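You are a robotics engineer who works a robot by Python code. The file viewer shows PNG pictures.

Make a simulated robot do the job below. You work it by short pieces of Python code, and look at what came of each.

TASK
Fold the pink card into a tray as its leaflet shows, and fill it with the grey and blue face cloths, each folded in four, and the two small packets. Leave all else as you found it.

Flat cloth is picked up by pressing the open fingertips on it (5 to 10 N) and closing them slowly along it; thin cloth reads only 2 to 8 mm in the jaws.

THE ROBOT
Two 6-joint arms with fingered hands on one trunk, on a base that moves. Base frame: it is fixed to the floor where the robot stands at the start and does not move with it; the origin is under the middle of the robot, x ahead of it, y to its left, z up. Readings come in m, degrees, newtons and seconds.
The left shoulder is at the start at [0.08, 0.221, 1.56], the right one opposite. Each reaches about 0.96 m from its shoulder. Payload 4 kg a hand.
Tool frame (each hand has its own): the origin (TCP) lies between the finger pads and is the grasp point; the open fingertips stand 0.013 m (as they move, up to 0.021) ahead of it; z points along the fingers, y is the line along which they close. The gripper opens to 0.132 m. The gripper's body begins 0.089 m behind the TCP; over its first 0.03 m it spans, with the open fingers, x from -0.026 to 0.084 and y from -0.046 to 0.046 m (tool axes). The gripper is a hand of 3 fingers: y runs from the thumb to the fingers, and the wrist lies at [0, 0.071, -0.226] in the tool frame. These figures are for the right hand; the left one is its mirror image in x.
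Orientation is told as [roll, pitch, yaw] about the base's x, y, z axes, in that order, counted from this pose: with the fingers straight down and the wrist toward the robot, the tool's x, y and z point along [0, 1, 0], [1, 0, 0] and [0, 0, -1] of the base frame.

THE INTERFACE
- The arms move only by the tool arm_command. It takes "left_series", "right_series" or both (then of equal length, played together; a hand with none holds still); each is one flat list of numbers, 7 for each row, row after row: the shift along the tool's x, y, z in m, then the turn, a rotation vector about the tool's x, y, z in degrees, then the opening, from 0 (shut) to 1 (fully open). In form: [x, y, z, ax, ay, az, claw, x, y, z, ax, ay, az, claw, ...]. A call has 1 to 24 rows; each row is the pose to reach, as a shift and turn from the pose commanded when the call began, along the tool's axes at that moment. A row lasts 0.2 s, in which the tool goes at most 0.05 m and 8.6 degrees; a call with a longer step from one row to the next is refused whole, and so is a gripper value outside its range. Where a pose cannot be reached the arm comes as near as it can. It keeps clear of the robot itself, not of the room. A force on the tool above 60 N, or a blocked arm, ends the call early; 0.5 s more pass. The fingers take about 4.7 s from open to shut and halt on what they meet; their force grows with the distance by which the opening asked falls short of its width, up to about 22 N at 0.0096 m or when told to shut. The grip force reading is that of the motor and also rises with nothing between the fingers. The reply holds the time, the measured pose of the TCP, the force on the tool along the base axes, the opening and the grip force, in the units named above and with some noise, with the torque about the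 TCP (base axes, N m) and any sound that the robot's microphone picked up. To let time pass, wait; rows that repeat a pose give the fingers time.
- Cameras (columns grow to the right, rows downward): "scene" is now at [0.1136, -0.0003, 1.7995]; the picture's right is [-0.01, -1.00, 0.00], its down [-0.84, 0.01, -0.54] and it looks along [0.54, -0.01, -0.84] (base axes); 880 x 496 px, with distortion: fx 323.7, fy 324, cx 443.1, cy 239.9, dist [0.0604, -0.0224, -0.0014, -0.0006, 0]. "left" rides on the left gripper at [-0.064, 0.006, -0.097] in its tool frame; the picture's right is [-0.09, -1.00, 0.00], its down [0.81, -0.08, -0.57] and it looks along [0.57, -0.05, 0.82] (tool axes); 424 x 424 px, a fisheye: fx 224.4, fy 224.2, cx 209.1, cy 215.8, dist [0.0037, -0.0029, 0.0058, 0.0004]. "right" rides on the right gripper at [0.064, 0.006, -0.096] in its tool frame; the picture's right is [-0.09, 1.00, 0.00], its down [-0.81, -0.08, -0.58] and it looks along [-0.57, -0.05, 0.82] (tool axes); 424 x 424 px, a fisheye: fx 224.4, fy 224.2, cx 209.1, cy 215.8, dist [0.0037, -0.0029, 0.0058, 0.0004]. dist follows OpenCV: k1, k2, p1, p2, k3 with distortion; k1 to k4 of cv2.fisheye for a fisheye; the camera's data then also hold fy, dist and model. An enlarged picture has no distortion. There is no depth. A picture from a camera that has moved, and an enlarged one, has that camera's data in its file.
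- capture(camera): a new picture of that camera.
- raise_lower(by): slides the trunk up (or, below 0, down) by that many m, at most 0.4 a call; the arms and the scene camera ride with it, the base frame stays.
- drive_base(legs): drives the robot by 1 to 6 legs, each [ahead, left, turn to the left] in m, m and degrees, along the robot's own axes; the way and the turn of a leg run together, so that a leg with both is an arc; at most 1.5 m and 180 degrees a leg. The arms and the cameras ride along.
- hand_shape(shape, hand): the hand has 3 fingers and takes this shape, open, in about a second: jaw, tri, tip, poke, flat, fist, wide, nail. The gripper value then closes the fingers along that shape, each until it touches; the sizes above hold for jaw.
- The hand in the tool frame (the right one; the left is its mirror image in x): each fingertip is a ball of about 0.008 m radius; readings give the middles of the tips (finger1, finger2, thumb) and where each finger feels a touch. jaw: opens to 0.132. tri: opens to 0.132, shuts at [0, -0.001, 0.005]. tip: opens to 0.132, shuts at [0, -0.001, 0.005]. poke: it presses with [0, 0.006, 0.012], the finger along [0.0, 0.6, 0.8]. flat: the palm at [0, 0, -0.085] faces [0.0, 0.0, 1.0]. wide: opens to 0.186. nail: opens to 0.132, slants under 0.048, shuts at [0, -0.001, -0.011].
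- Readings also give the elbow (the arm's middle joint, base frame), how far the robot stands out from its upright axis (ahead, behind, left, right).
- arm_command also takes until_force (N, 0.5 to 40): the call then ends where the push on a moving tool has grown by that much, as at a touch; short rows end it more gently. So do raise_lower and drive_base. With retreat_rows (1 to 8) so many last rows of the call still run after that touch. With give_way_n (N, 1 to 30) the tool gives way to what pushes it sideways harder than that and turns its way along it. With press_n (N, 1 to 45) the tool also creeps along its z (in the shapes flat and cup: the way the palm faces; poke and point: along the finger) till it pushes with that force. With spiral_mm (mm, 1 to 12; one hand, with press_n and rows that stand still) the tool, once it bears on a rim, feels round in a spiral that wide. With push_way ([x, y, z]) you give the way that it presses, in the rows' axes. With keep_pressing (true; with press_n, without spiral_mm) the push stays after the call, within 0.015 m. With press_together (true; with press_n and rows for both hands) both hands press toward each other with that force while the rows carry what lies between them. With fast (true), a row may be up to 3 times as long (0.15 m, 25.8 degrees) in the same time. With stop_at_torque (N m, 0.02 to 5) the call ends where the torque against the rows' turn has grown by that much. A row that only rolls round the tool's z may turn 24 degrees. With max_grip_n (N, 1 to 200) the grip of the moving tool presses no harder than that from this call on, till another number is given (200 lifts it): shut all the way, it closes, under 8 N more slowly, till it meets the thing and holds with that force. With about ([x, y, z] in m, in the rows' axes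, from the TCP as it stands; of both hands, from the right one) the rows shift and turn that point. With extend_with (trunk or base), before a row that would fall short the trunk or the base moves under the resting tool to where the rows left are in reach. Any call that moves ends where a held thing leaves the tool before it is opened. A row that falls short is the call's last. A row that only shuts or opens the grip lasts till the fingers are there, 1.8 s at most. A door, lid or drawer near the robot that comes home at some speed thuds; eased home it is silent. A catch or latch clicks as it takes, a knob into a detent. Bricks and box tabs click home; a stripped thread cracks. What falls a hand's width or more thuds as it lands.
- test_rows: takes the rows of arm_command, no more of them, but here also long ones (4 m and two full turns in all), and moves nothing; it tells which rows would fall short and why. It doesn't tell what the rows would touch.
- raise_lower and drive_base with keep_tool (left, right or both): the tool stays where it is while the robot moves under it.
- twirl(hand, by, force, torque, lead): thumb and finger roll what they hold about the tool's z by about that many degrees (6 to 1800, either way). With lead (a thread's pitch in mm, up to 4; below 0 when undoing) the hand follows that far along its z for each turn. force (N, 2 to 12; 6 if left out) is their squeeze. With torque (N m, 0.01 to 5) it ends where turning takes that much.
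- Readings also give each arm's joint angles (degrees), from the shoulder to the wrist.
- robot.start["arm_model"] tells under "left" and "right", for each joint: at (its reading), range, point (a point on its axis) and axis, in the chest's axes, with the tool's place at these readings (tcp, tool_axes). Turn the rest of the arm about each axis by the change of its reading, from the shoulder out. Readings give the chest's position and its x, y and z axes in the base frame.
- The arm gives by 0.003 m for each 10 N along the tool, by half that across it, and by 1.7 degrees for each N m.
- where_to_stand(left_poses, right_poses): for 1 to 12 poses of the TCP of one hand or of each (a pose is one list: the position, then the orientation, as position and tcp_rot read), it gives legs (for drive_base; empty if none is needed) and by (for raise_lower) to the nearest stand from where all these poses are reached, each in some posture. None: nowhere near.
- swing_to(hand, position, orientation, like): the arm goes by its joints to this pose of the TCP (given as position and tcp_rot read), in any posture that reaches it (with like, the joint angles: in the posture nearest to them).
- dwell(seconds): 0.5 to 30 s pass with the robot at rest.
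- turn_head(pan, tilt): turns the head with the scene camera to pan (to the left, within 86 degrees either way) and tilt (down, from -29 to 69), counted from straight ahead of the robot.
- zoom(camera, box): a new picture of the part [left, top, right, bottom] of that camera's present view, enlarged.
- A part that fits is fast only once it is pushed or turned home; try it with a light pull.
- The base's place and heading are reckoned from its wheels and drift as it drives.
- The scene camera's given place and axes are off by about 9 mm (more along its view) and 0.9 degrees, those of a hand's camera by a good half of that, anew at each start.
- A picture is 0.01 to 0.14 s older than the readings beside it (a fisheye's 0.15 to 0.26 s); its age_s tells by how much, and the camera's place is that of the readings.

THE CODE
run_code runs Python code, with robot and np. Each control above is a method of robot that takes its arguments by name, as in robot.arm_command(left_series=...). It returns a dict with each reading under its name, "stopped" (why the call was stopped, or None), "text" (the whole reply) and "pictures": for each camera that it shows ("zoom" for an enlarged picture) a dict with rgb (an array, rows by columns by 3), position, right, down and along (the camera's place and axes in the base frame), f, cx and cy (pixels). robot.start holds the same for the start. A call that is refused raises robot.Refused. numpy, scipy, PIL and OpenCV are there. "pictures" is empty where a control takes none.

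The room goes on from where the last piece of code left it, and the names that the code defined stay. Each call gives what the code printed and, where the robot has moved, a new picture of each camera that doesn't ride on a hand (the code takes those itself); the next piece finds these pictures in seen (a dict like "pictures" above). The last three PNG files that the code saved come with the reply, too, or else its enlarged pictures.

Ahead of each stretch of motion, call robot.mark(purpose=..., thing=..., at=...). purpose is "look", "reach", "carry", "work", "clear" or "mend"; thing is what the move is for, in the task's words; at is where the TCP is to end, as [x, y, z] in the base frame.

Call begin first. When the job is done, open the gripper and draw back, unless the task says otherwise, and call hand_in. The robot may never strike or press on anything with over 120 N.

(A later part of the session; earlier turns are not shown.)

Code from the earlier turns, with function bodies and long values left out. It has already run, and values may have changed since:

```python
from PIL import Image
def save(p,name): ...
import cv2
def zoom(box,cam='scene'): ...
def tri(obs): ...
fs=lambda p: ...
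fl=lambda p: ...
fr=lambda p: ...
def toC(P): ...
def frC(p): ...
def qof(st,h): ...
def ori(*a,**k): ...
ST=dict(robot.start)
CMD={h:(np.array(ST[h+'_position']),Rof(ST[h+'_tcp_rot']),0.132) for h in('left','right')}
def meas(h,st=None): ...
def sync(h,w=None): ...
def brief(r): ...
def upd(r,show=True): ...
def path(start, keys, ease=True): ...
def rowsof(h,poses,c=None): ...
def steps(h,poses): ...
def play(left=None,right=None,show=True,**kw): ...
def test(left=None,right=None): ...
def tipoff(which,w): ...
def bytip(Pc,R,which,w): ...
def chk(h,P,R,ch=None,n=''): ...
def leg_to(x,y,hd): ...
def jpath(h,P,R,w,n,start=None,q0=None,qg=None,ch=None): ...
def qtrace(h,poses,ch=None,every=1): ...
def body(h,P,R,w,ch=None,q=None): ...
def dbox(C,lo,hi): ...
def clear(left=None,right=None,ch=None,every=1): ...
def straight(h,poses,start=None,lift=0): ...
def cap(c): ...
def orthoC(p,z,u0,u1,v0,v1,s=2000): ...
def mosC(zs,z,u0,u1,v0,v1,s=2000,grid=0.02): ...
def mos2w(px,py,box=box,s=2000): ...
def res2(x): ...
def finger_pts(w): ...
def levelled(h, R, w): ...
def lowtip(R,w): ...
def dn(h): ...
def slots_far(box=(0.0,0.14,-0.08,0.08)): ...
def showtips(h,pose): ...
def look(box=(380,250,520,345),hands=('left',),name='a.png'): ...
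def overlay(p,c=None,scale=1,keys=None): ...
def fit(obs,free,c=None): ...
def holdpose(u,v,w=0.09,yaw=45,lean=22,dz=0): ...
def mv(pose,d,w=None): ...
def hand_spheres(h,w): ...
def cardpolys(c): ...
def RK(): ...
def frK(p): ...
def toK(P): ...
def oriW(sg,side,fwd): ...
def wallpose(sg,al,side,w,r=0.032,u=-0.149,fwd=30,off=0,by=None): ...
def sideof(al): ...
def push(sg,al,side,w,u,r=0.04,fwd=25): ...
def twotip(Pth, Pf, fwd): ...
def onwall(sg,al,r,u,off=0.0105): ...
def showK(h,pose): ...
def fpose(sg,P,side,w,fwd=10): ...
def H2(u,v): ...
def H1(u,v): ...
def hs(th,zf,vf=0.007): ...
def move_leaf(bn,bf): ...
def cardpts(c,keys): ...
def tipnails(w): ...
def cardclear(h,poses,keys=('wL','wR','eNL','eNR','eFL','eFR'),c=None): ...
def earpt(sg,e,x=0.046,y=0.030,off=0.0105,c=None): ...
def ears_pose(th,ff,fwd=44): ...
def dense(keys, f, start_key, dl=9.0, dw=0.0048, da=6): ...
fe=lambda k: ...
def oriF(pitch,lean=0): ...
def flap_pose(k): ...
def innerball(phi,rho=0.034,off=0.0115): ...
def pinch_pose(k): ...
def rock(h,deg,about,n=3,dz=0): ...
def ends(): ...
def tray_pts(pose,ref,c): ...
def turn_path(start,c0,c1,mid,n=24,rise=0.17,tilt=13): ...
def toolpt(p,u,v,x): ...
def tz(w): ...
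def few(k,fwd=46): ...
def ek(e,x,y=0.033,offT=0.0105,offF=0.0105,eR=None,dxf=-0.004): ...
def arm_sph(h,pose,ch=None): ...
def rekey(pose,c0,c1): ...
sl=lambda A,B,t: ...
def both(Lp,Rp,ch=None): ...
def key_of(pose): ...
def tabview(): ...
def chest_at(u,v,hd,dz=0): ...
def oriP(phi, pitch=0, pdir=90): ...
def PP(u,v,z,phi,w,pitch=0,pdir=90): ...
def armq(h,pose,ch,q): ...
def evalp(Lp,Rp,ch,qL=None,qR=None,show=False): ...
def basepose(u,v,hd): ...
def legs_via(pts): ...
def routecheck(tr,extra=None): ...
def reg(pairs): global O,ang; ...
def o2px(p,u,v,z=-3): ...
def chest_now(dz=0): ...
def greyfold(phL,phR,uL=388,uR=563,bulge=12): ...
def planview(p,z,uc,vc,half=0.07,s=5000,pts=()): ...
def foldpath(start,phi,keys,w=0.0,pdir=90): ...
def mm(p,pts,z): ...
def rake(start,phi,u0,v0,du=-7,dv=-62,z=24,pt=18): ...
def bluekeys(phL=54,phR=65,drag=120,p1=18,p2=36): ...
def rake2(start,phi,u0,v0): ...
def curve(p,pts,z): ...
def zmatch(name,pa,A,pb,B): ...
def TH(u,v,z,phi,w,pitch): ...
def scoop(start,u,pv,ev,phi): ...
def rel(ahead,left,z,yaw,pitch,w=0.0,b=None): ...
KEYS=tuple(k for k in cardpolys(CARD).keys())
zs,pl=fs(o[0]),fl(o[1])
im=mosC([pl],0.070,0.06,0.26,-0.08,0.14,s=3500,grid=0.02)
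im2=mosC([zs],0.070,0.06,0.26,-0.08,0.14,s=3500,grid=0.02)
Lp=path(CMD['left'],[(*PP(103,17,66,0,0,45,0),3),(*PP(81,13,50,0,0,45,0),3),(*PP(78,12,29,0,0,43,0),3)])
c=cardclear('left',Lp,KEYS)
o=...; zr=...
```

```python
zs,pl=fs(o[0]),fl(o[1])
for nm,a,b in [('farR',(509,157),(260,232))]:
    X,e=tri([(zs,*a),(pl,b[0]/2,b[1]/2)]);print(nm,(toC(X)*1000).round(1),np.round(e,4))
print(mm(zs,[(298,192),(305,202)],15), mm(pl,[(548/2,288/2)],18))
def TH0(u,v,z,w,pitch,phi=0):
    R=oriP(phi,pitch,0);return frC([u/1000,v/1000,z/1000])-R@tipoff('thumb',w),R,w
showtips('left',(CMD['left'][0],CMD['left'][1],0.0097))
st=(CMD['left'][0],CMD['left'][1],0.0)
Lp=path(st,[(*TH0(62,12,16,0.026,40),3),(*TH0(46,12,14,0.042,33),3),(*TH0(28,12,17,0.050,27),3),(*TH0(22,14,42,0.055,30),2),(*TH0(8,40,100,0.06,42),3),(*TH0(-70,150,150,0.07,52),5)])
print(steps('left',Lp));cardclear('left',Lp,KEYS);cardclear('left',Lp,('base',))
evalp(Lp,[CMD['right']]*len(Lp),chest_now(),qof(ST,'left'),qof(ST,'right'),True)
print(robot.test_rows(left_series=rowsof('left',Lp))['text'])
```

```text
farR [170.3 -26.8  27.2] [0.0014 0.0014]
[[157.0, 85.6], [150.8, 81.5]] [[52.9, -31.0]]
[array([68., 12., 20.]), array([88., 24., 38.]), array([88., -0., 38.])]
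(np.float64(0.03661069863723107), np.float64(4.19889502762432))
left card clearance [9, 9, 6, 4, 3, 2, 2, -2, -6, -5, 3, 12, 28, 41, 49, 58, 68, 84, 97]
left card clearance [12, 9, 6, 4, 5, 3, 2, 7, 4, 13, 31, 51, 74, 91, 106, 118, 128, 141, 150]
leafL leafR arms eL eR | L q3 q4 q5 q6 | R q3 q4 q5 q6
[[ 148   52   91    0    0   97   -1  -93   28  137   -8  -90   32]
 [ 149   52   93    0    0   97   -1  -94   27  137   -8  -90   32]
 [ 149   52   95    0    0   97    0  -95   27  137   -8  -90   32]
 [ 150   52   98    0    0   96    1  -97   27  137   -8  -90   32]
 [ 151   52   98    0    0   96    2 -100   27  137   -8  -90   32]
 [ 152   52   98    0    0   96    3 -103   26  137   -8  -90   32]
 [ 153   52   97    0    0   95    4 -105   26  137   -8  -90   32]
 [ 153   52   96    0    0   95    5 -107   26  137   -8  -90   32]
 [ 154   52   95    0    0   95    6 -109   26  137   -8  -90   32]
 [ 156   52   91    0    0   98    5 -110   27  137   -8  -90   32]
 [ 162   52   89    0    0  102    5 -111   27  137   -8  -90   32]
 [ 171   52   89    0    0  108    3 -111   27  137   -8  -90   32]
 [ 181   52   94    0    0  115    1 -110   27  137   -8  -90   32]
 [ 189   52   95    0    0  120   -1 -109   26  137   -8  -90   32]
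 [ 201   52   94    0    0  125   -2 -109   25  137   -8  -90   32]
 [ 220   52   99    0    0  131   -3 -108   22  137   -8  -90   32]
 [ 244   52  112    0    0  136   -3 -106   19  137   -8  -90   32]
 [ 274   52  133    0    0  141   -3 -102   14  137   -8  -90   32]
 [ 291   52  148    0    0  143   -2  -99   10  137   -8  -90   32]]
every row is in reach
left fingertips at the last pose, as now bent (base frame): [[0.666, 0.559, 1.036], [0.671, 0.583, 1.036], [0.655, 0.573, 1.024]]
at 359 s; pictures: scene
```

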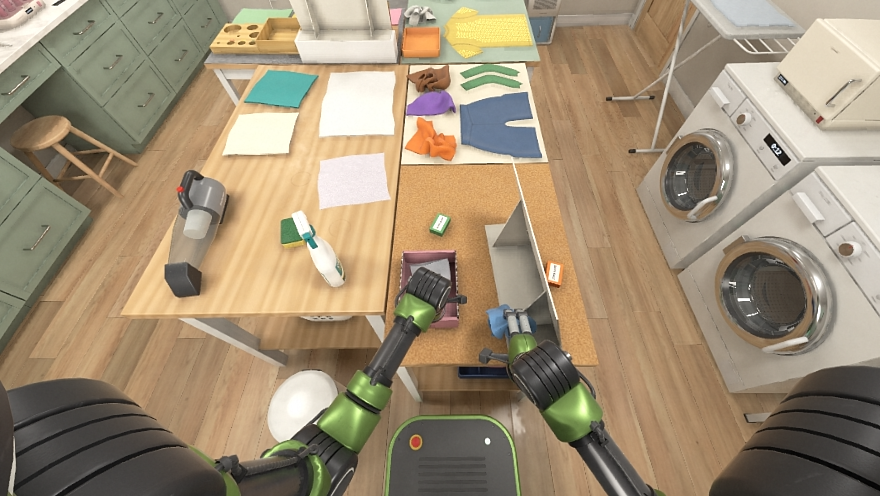

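```python
st=(CMD['left'][0],CMD['left'][1],0.024)
Lp=[st]+path(st,[(*TH0(50,12,16,0.034,33),3),(*TH0(39,12,20,0.040,26),3),(*TH0(35,14,46,0.045,28),2),(*TH0(15,40,104,0.055,42),3),(*TH0(-70,150,150,0.07,52),5)])
print(steps('left',Lp));c=cardclear('left',Lp,KEYS);cardclear('left',Lp,('base',))
t=robot.test_rows(left_series=rowsof('left',Lp))['text'];print(t)
if min(c)>=3 and 'would fall short' not in t:
    robot.mark(purpose="clear",thing="grey face cloth",at=[float(x) for x in Lp[-1][0]])
    r=play(Lp)
    o=look((385,240,475,335),('left','right'))
```

```text
(np.float64(0.037240132602309475), np.float64(4.94481236203091))
left card clearance [5, 4, 4, 4, 5, 4, 3, 3, 13, 21, 34, 46, 54, 61, 70, 85, 97]
left card clearance [5, 4, 5, 6, 6, 5, 8, 17, 34, 54, 77, 95, 108, 120, 130, 141, 150]
every row is in reach
left fingertips at the last pose, as now bent (base frame): [[0.666, 0.559, 1.036], [0.671, 0.583, 1.036], [0.655, 0.573, 1.024]]
t=364.4 stopped=None
 left C[-46.5 149.6 187.5] w=0.0693 F[-2.3  0.5  1.8] g=0.0 q=[-12. -32. 143.  -2. -99.  11.]
 right C[ -64.1 -168.8  153.6] w=0.0145 F[ 0.6 -0.8  0.7] g=22.0 q=[-34. -35. 138.  -8. -90.  33.]
  | left joints allow a turn about the tool's z of: [180.0, -50.0]
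  | stops so far: 1
at 364 s; pictures: scene, a.png, h.png
```

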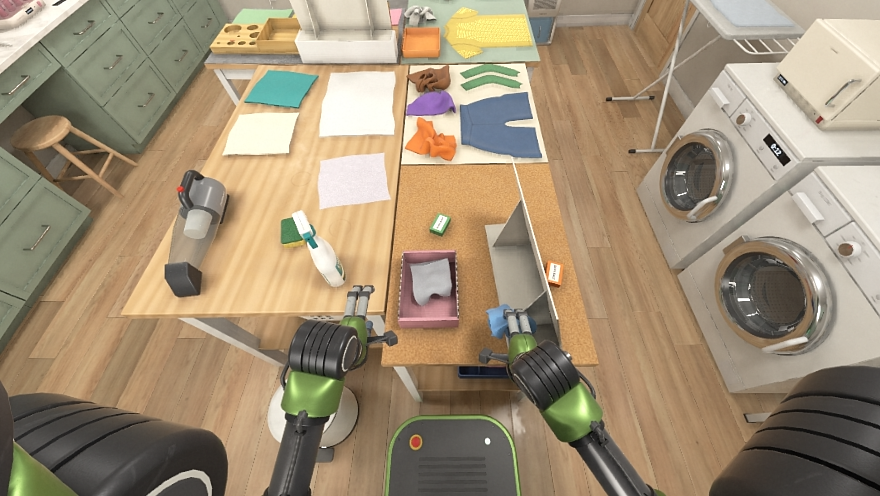

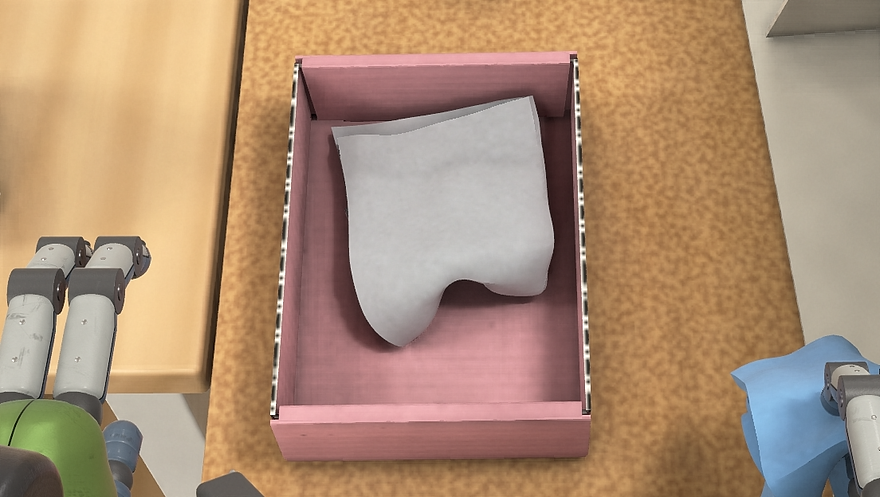

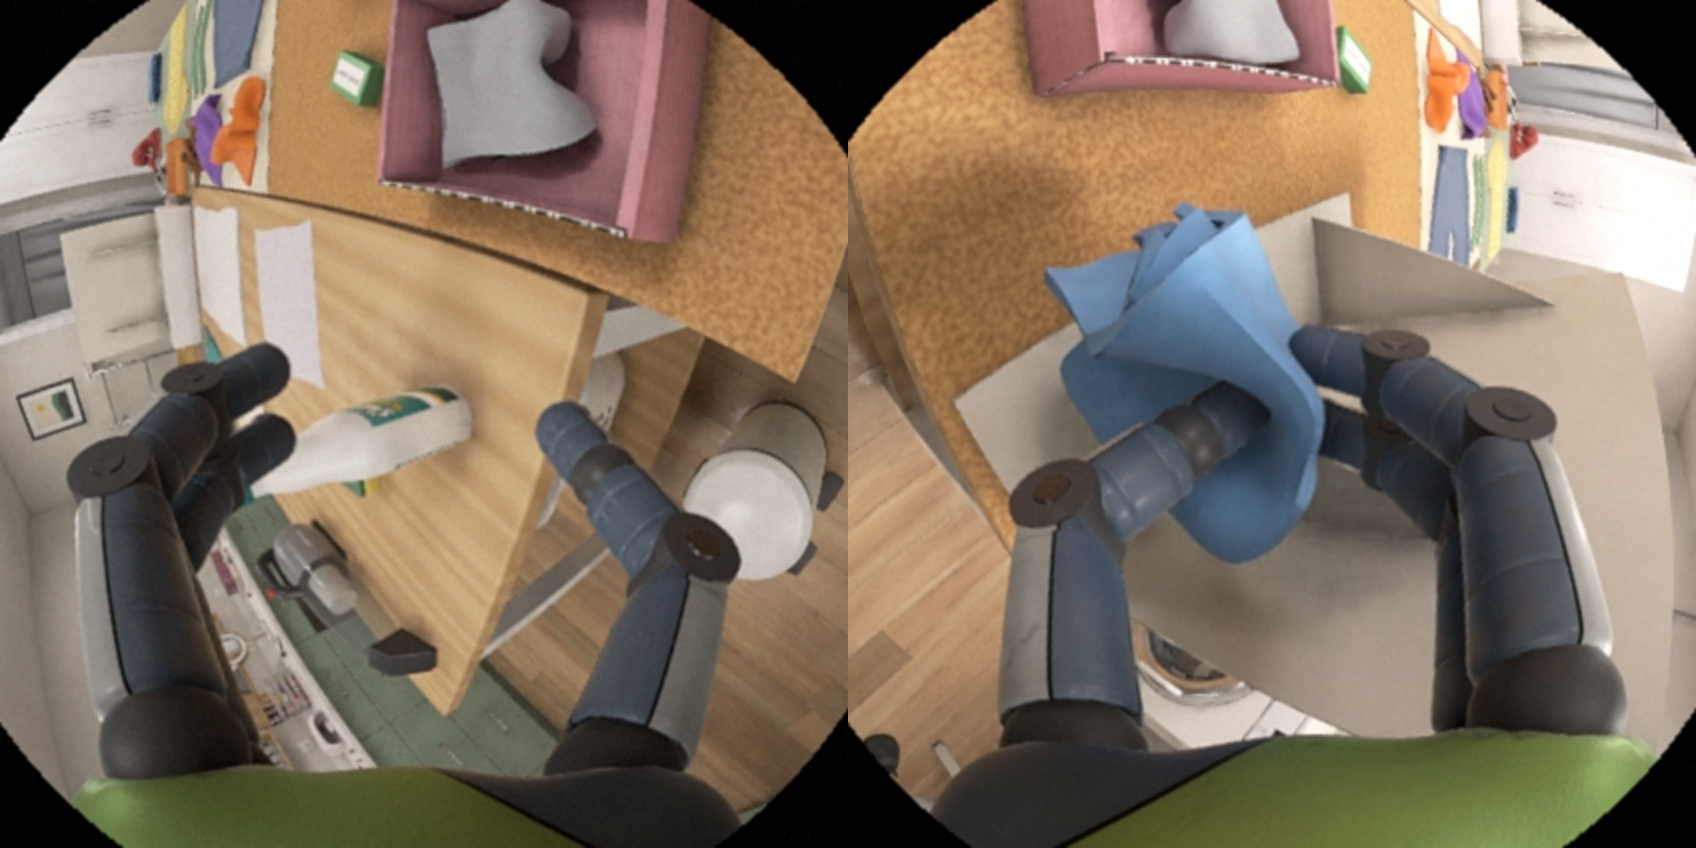

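```python
zs=fs(zoom([402,250,462,312]));save(zs,'a.png')
zl=fl(zoom([200,0,320,100],'left'));zr=fr(zoom([140,0,240,50],'right'))
Image.fromarray(np.hstack([cv2.resize(p['rgb'],None,fx=2,fy=2,interpolation=cv2.INTER_CUBIC) for p in(zl,zr)])).save('b.png')
ims=[mosC([p],0.025,0.0,0.2,-0.06,0.11,s=3400,grid=0.02) for p in (zs,zl,zr)];Image.fromarray(np.hstack(ims)).save('c.png')
```

```text
at 364 s; pictures: a.png, b.png, c.png
```

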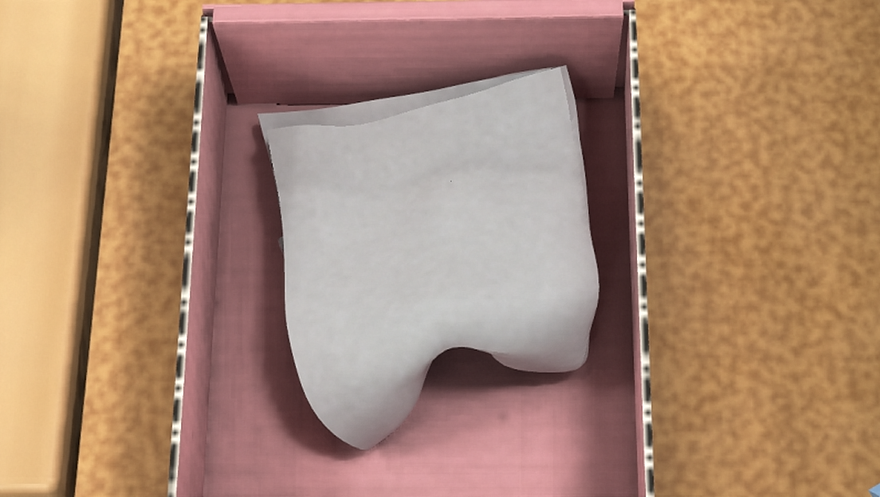

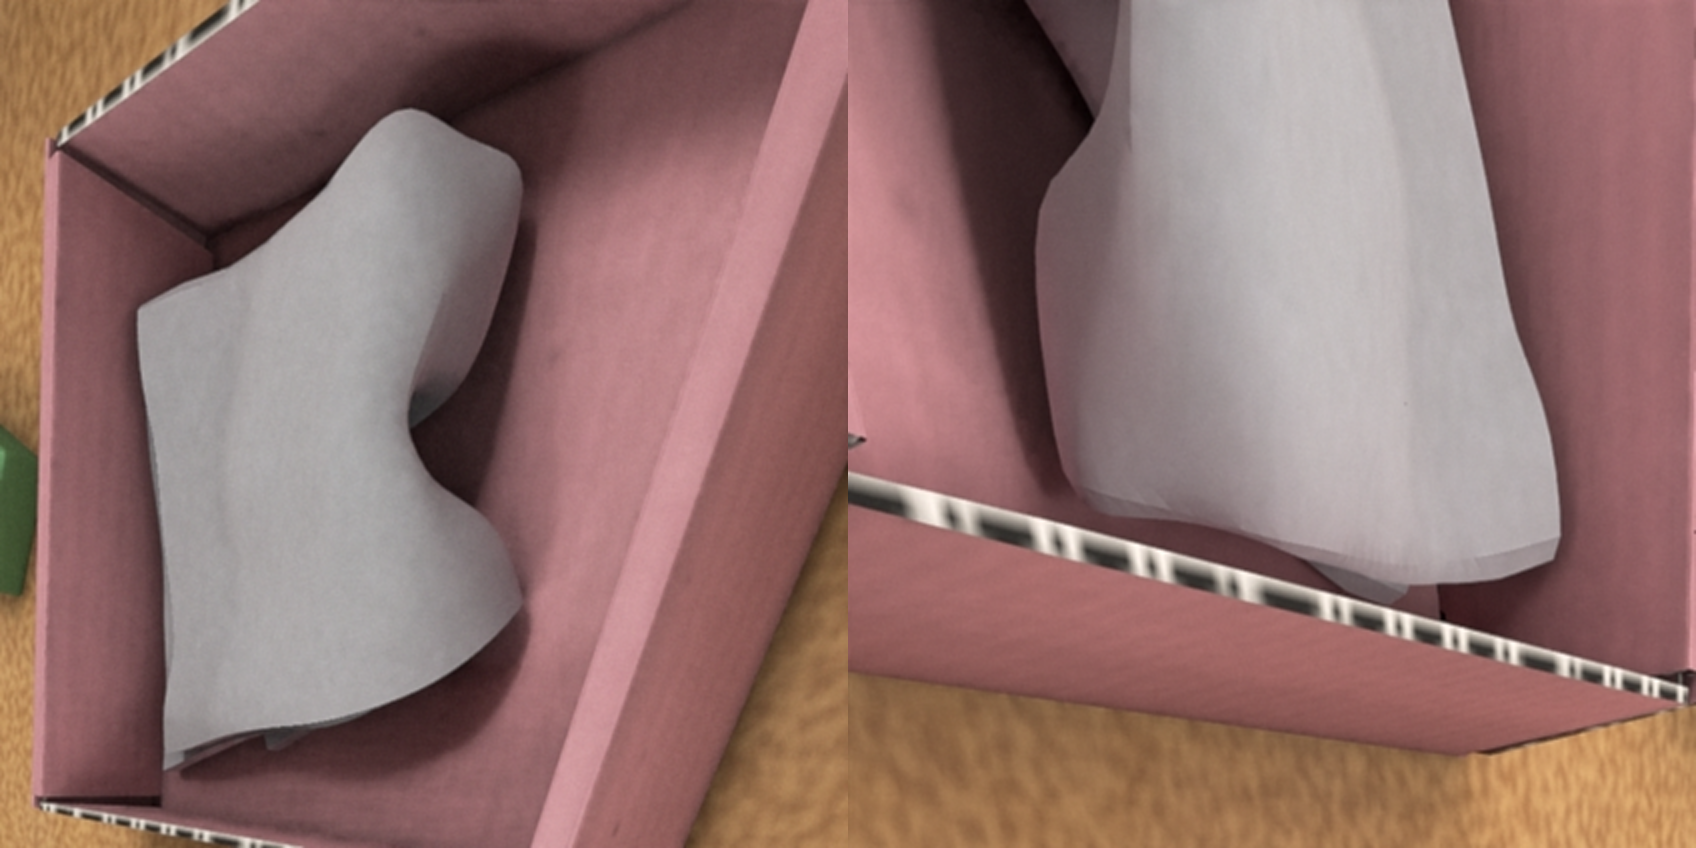

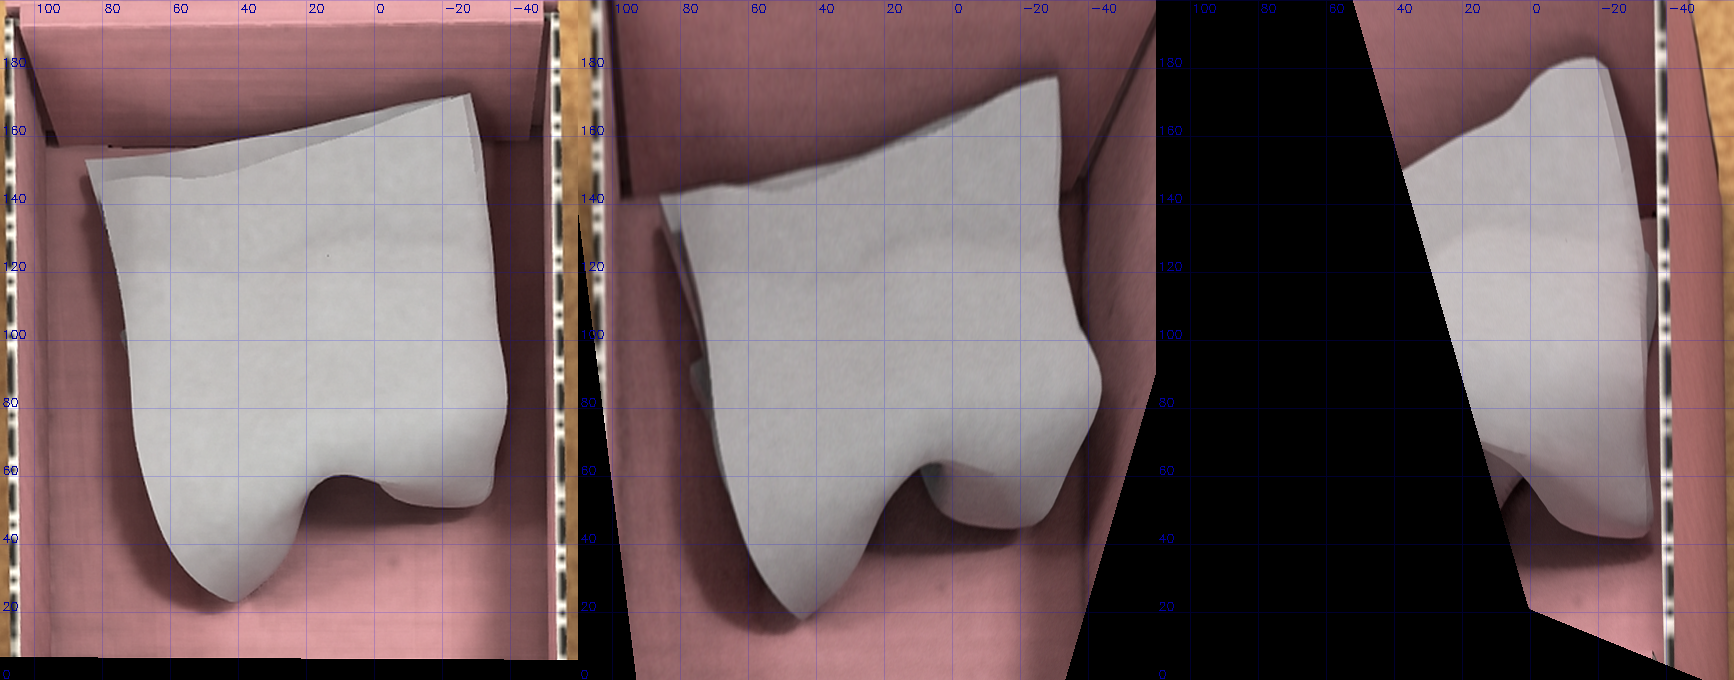

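```python
zl2=fl(zoom([208,55,278,100],'left'));zr2=fr(zoom([170,5,235,45],'right'))
Image.fromarray(np.hstack([cv2.resize(p['rgb'],None,fx=2,fy=2,interpolation=cv2.INTER_CUBIC) for p in(zl2,zr2)])).save('b.png')
zs2=fs(zoom([405,255,435,305]));save(zs2,'a.png')
print((toC(zl['position'])*1000).round(),(toC(zr['position'])*1000).round(),(toC(zs['position'])*1000).round())
for nm,a,b in [('farR',(565,66),(138,310)),('farL low',(259,114),(166,770)),('bitL',(279,242),(268,745)),('ridgeL',(365,449),(522,602)),('notch',(455,347),(410,415)),('ridgeR',(585,365),(520,172)),('humpR',(598,285),(410,109))]:
    X,e=tri([(zs,*a),(zl,b[0]/2,b[1]/2)]);print(nm,(toC(X)*1000).round(1),np.round(e,4))
print(mm(zr,[((1405-848)/2,595/2)],4),mm(zr,[((1405-848)/2,595/2)],10))
```

```text
[-124.   82.  253.] [-147. -107.  215.] [-308.  -28.  864.]
farR [169.1 -27.7  30.6] [0.0002 0.0002]
farL low [163.8  86.8   4.8] [0.0003 0.0003]
bitL [109.7  76.1   6.7] [0.0004 0.0004]
ridgeL [29.3 41.8  7.6] [0.0009 0.0009]
notch [56.2 10.3 33.6] [0.0004 0.0004]
ridgeR [ 60.6 -34.3   7.4] [0.0004 0.0004]
humpR [ 80.  -40.1  28.5] [0.0022 0.0022]
[[155.1, -27.2]] [[146.5, -29.5]]
at 364 s; pictures: b.png, a.png
```

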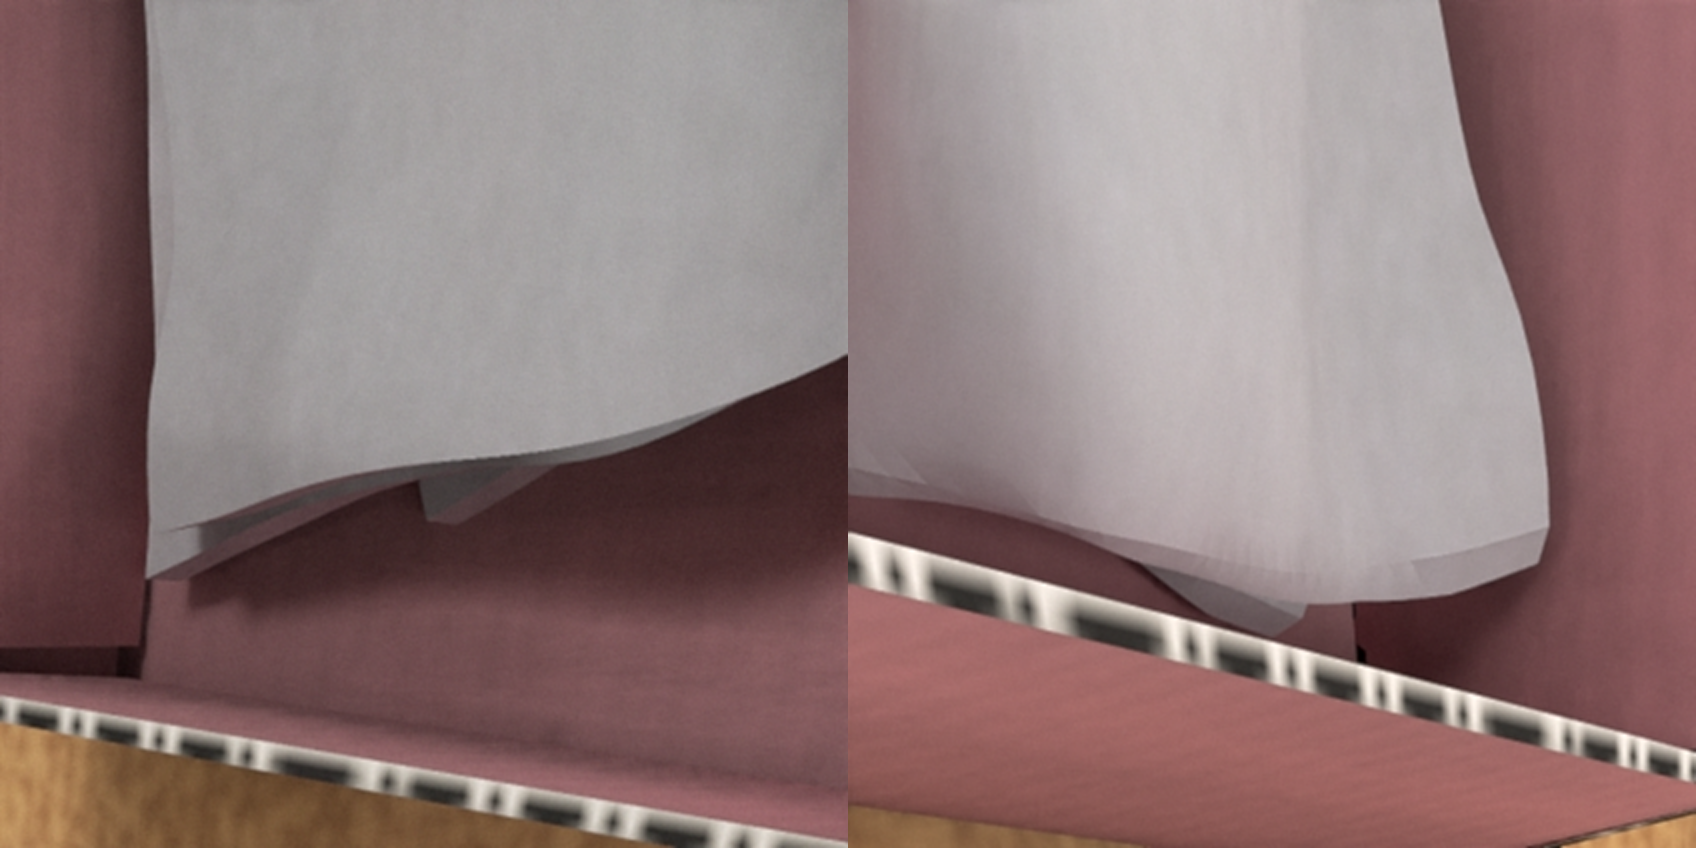

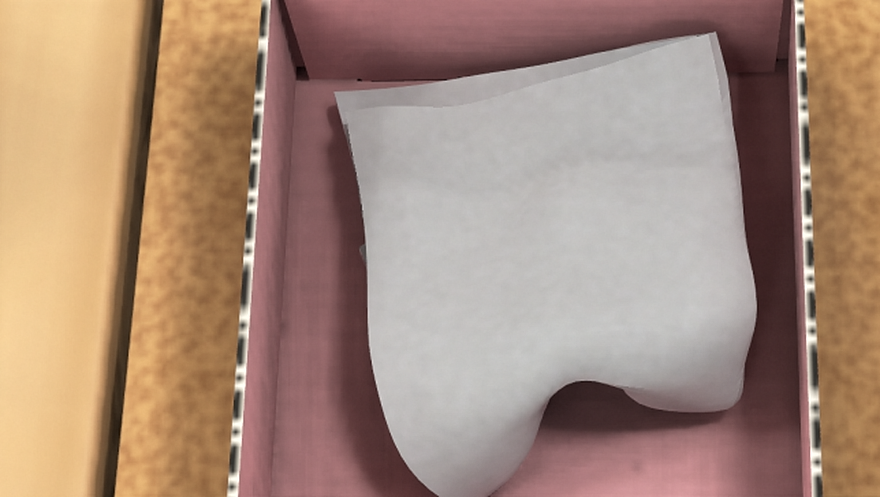

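```python
Lp=path(CMD['left'],[(*TH0(15,36,104,0.052,42),5),(*TH0(35,12,46,0.043,28),3),(*TH0(39,10,17,0.040,26),2),(*TH0(50,10,15,0.036,33),2),(*TH0(65,10,16.5,0.031,41),3)])
print(steps('left',Lp));c=cardclear('left',Lp,KEYS);cardclear('left',Lp,('base',));showtips('left',Lp[-1])
t=robot.test_rows(left_series=rowsof('left',Lp))['text'];print(t)
if min(c)>=2 and 'would fall short' not in t:
    robot.mark(purpose="mend",thing="grey face cloth",at=[float(x) for x in Lp[-1][0]])
    r=play(Lp)
    o=look((385,240,475,335),('left',))
    zr=fr(zoom([130,0,240,60],'right'));save(zr,'b.png')
```

```text
(np.float64(0.03843112388737187), np.float64(4.964539007092203))
left card clearance [84, 70, 61, 54, 46, 33, 20, 12, 1, 3, 3, 3, 3, 5, 5]
left card clearance [141, 130, 120, 108, 95, 77, 54, 34, 14, 5, 4, 4, 4, 5, 6]
[array([65., 10., 16.]), array([102.,  22.,  47.]), array([102.,  -2.,  47.])]
every row is in reach
left fingertips at the last pose, as now bent (base frame): [[0.794, 0.395, 0.904], [0.798, 0.419, 0.904], [0.731, 0.418, 0.848]]
at 364 s; pictures: scene
```

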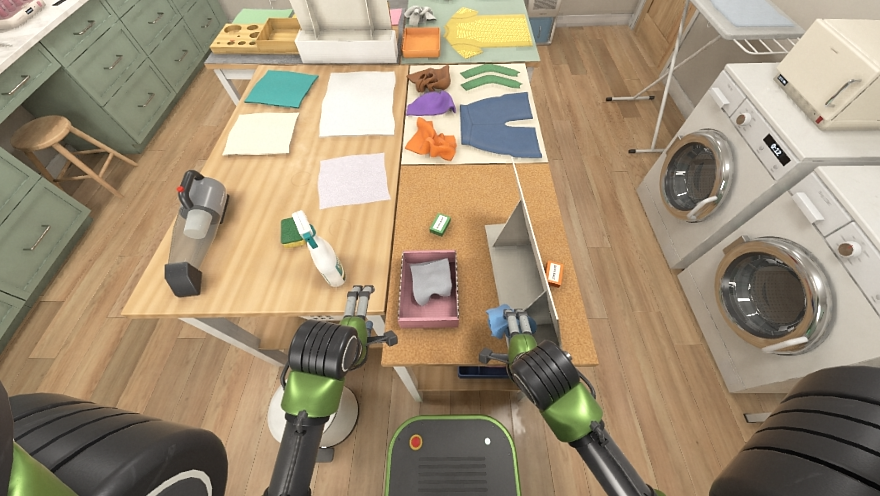

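```python
Lp=path(CMD['left'],[(*TH0(15,36,104,0.052,42),5),(*TH0(37,12,46,0.042,27),3),(*TH0(41,10,17,0.039,25),2),(*TH0(51,10,15,0.036,32),2),(*TH0(65,10,16.5,0.031,41),3)])
c=cardclear('left',Lp,KEYS)
t=robot.test_rows(left_series=rowsof('left',Lp))['text'];print(t)
if min(c)>=2 and 'would fall short' not in t:
    robot.mark(purpose="mend",thing="grey face cloth",at=[float(x) for x in Lp[-1][0]])
    r=play(Lp)
    o=look((385,240,475,335),('left',))
    zr=fr(zoom([130,0,240,60],'right'));save(zr,'b.png')
```

```text
left card clearance [85, 70, 61, 54, 46, 33, 22, 14, 4, 4, 3, 3, 3, 5, 5]
every row is in reach
left fingertips at the last pose, as now bent (base frame): [[0.794, 0.395, 0.904], [0.798, 0.419, 0.904], [0.731, 0.418, 0.848]]
t=368.0 stopped=None
 left C[80.7  9.9 36.3] w=0.0235 F[-1.4 -0.1  1.1] g=1.2 q=[-28.  -2.  98.  -0. -95.  28.]
 right C[ -63.6 -169.1  153.3] w=0.0145 F[ 0.1 -0.5  1.2] g=22.1 q=[-34. -35. 138.  -8. -90.  33.]
  | left joints allow a turn about the tool's z of: [210.0, -130.0]
  | stops so far: 1
at 368 s; pictures: scene, a.png, h.png, b.png
```

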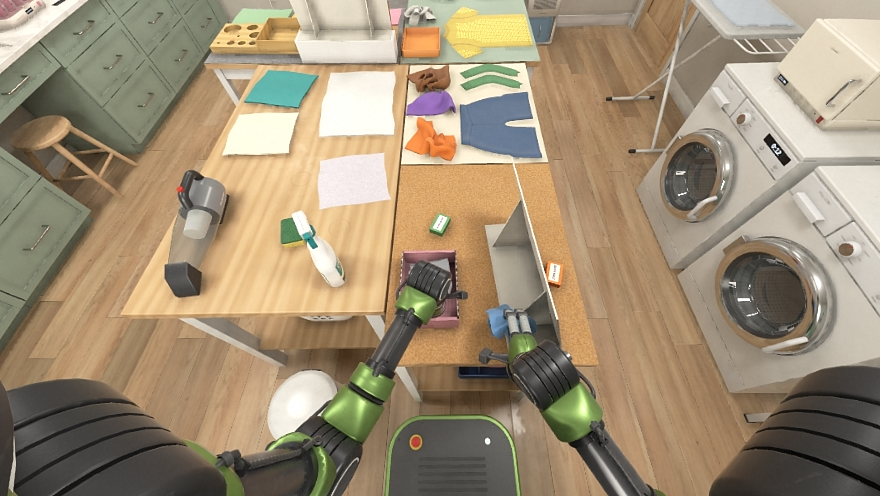

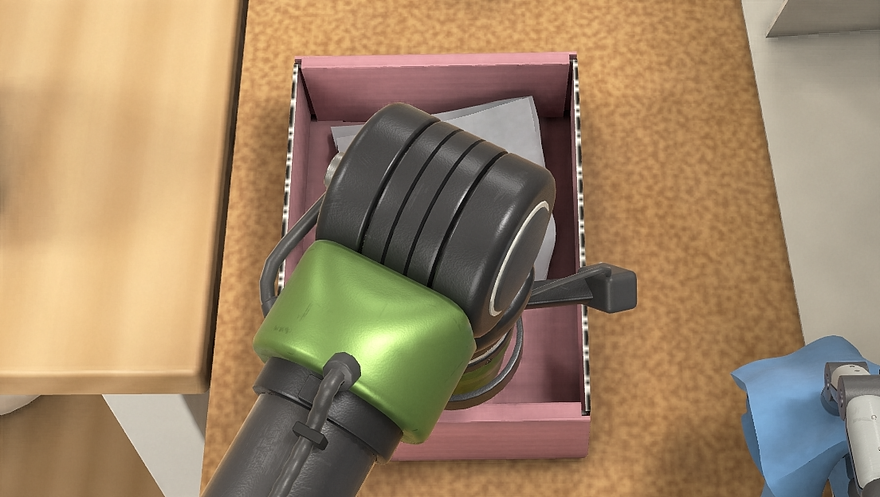

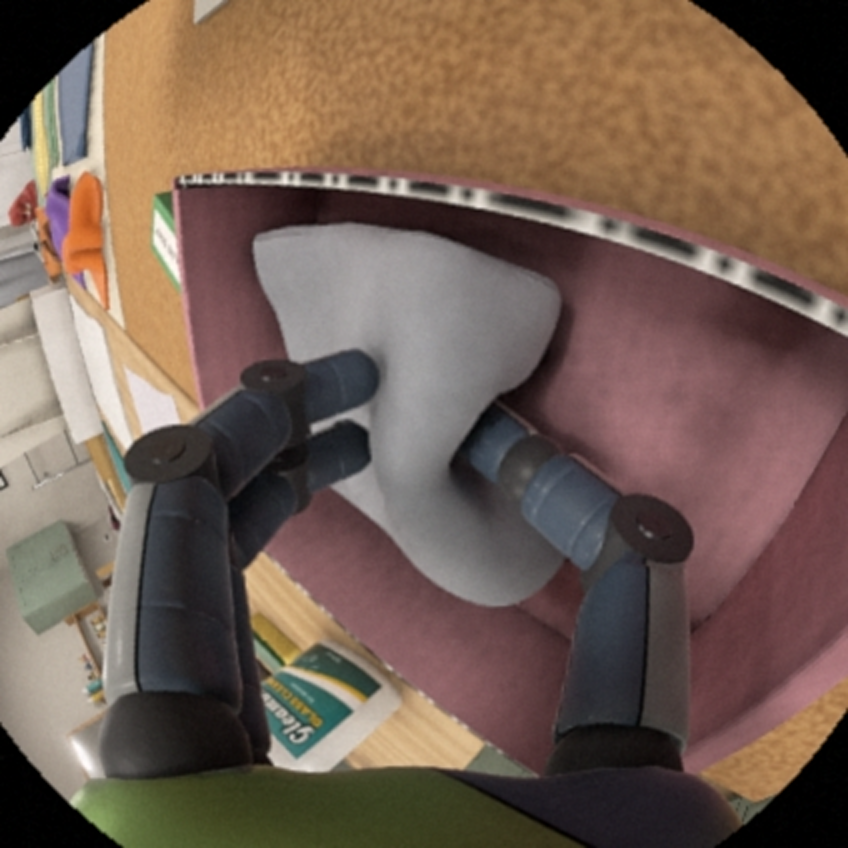

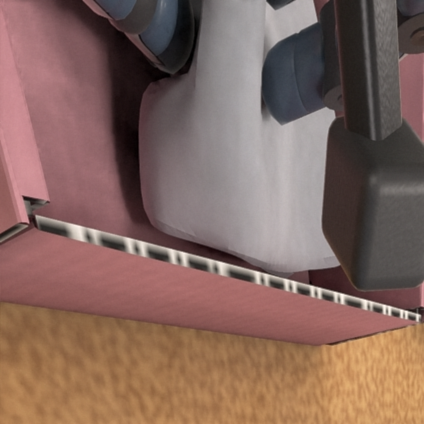

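```python
robot.mark(purpose="mend",thing="grey face cloth",at=[float(x) for x in CMD['left'][0]])
r=play([(CMD['left'][0],CMD['left'][1],0.0)]*2,max_grip_n=10)
print(ST['left_fingertips'])
if ST['left_gripper_width']>0.008:
    Lp=path(CMD['left'],[(*PP(96,12,80,0,0,41,0),3),(*PP(125,16,160,0,0,44,0),4),(*PP(190,18,178,0,0,41,0),3),(*PP(224,18,165,0,0,38,0),2),(*PP(226,18,134,0,0,35,0),2)])
    t=robot.test_rows(left_series=rowsof('left',Lp))['text'];print(t)
    if 'would fall short' not in t:
        robot.mark(purpose="mend",thing="grey face cloth",at=[float(x) for x in Lp[-1][0]])
        r=play(Lp)
        o=look((385,200,495,310),('left',))
        zr=fr(zoom([180,0,290,70],'right'));save(zr,'b.png')
```

```text
t=369.3 stopped=None
 left C[80.8  9.8 36.2] w=0.0152 F[-1.4 -0.1  1. ] g=10.0 q=[-28.  -2.  98.  -0. -95.  28.]
 right C[ -63.5 -169.2  153.3] w=0.0145 F[ 0.2 -0.6  1. ] g=22.3 q=[-34. -35. 138.  -8. -90.  33.]
  | left_mean force: [-1.28, 0.13, 0.83]
  | right_mean force: [0.02, -0.74, 1.03]
  | left joints allow a turn about the tool's z of: [210.0, -130.0]
  | stops so far: 1
[[-0.0121, 0.0129, 0.0057], [0.012, 0.0135, 0.0037], [0.0006, -0.0135, 0.0023]]
every row is in reach
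left fingertips at the last pose, as now bent (base frame): [[0.915, 0.383, 0.986], [0.918, 0.407, 0.987], [0.894, 0.399, 0.973]]
t=373.1 stopped=None
 left C[223.2  17.7 138.1] w=0.0127 F[-0.7  0.1  1. ] g=10.6 q=[ -19.   23.   84.    1. -112.   19.]
 right C[ -63.4 -169.2  153.2] w=0.0145 F[ 0.2 -0.5  1. ] g=22.0 q=[-34. -36. 138.  -8. -90.  33.]
  | left joints allow a turn about the tool's z of: [190.0, -150.0]
  | stops so far: 1
at 373 s; pictures: scene, a.png, h.png, b.png
```

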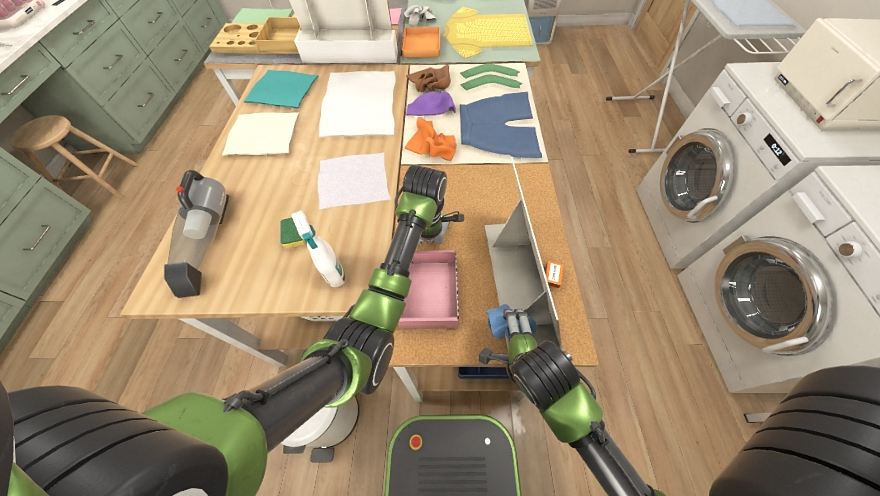

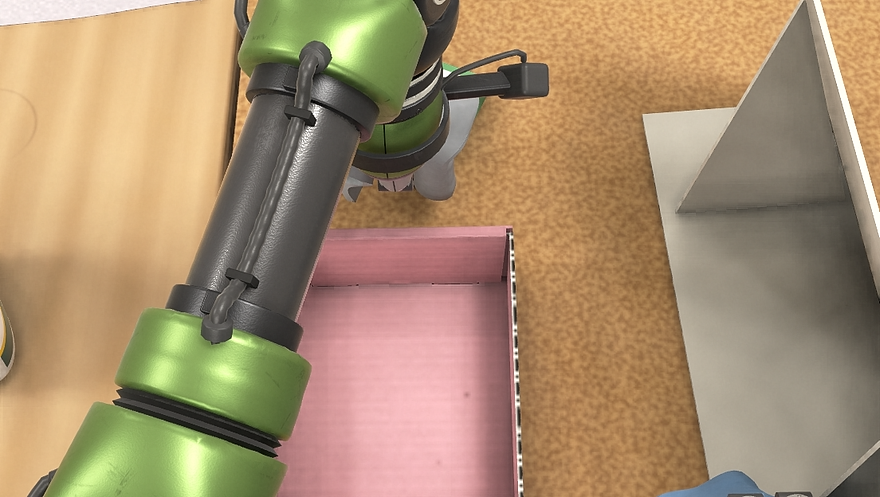

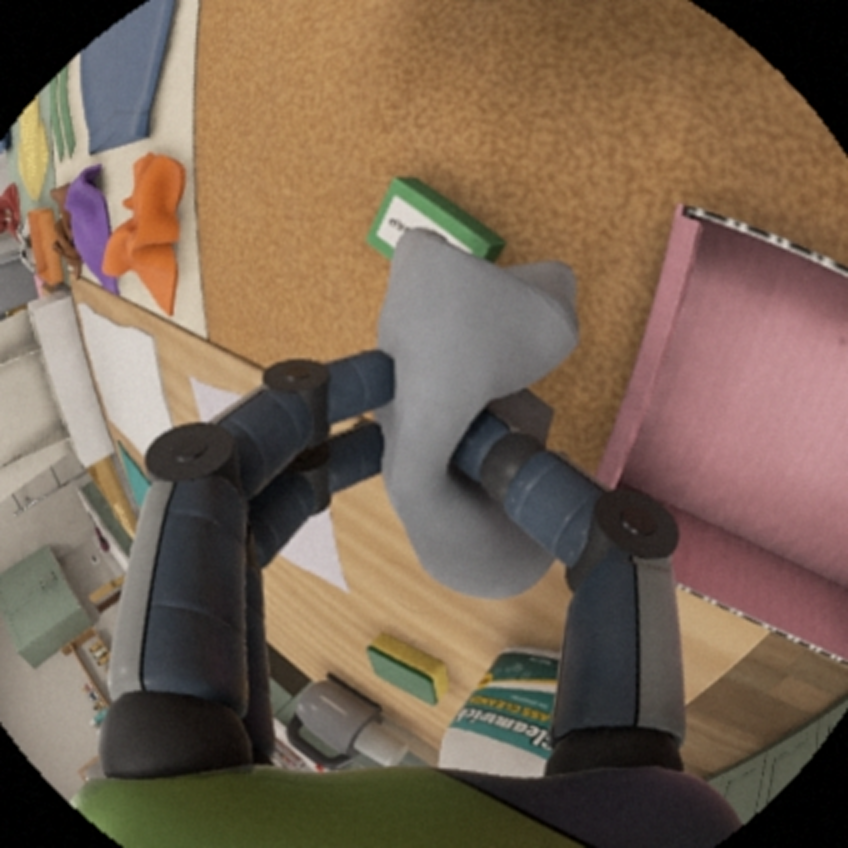

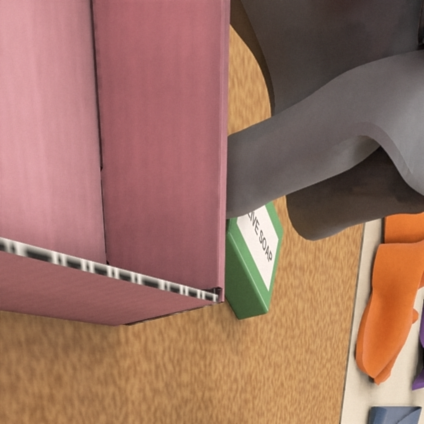

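```python
zr=fr(zoom([215,0,335,60],'right'));pr=fr(cap('right'));zl=fl(zoom([170,100,310,300],'left'))
Image.fromarray(np.hstack([cv2.resize(p['rgb'],None,fx=2,fy=2,interpolation=cv2.INTER_CUBIC) for p in(zr,zl)])).save('b.png')
zs=fs(zoom([415,215,460,255]));save(zs,'a.png')
```

```text
at 373 s; pictures: b.png, a.png
```

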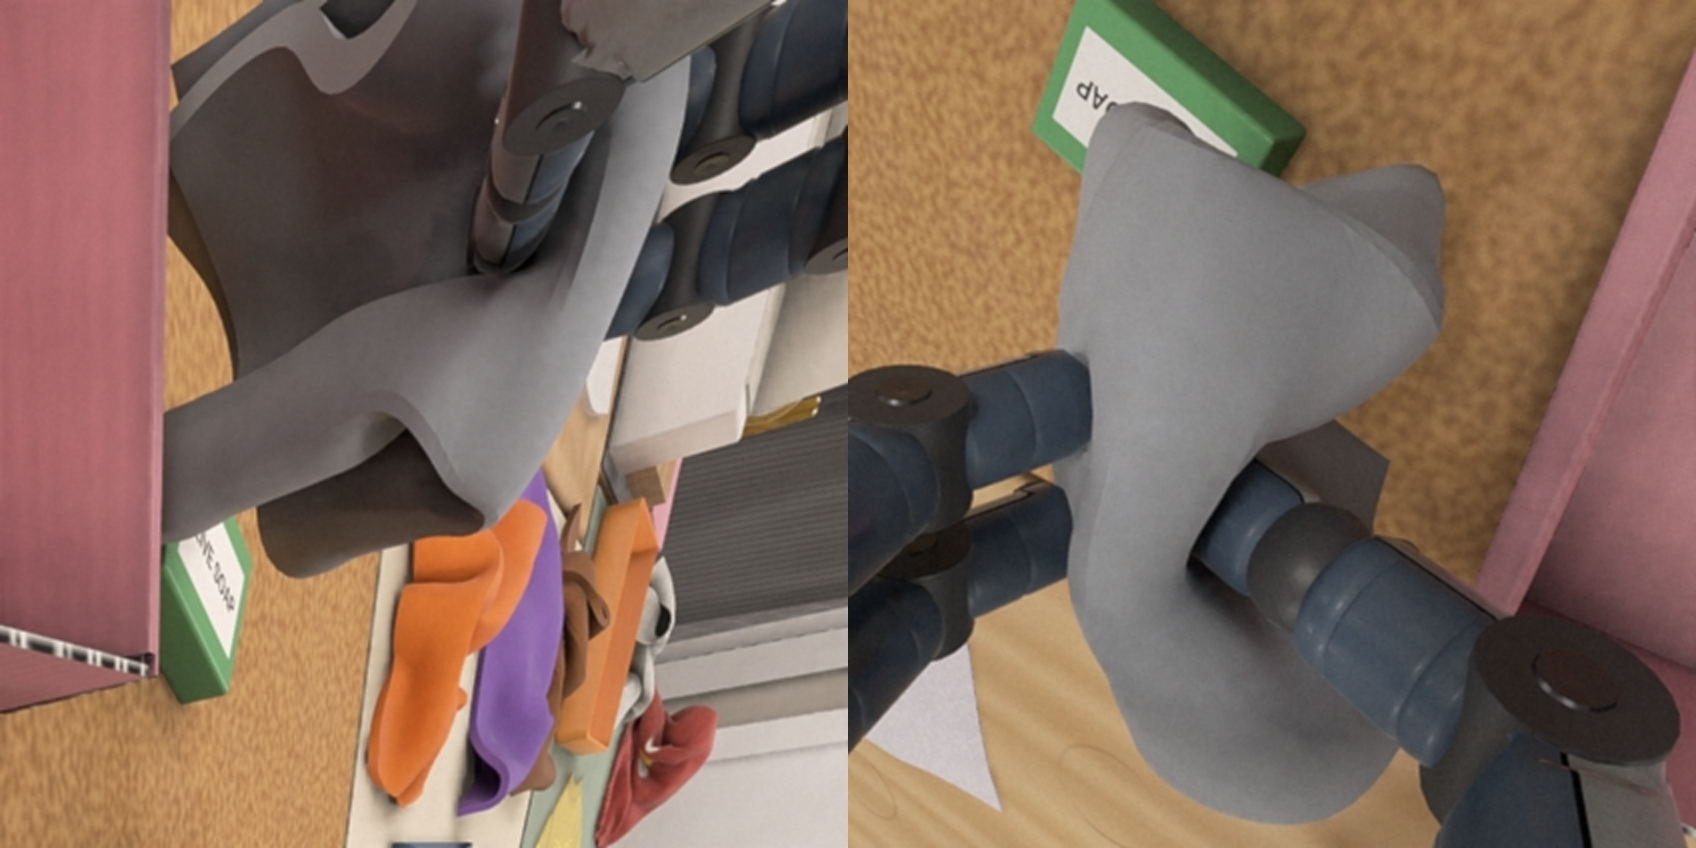

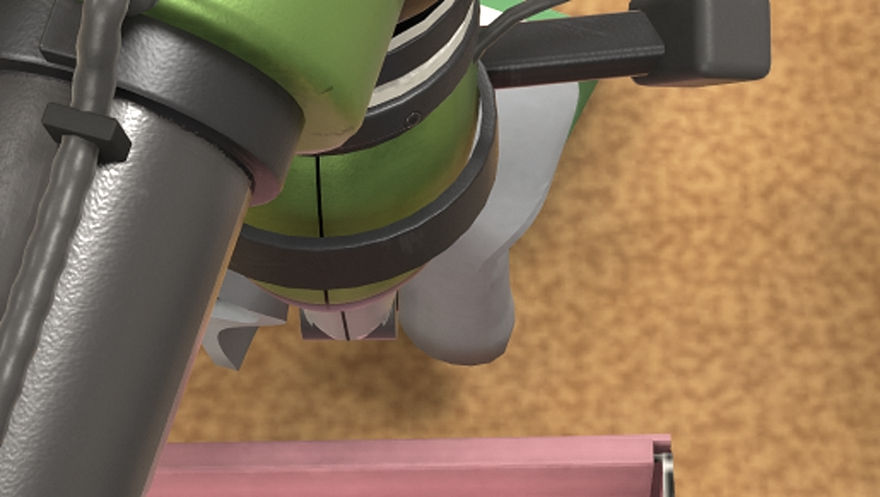

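```python
Lp=path(CMD['left'],[(*PP(200,18,116,0,0,36,0),3),(*PP(168,17,100,0,0,40,0),3),(*PP(136,16,84,0,0,46,0),4)])
robot.mark(purpose="mend",thing="grey face cloth",at=[float(x) for x in Lp[-1][0]])
r=play(Lp)
zr=fr(zoom([170,0,290,65],'right'));pl=fl(cap('left'))
Image.fromarray(np.hstack([cv2.resize(p['rgb'],None,fx=2,fy=2,interpolation=cv2.INTER_CUBIC) for p in(zr,pl)])).save('b.png')
zs=fs(zoom([395,220,475,290]));save(zs,'a.png')
```

```text
t=375.7 stopped=None
 left C[132.4  15.5  88.7] w=0.0125 F[-0.5  0.4  1.6] g=9.7 q=[-26.   3. 100.  -3. -97.  24.]
 right C[ -63.3 -169.1  153.2] w=0.0145 F[ 0.1 -0.8  1.1] g=21.8 q=[-34. -35. 138.  -8. -90.  33.]
  | left joints allow a turn about the tool's z of: [200.0, -130.0]
  | stops so far: 1
at 376 s; pictures: scene, b.png, a.png
```

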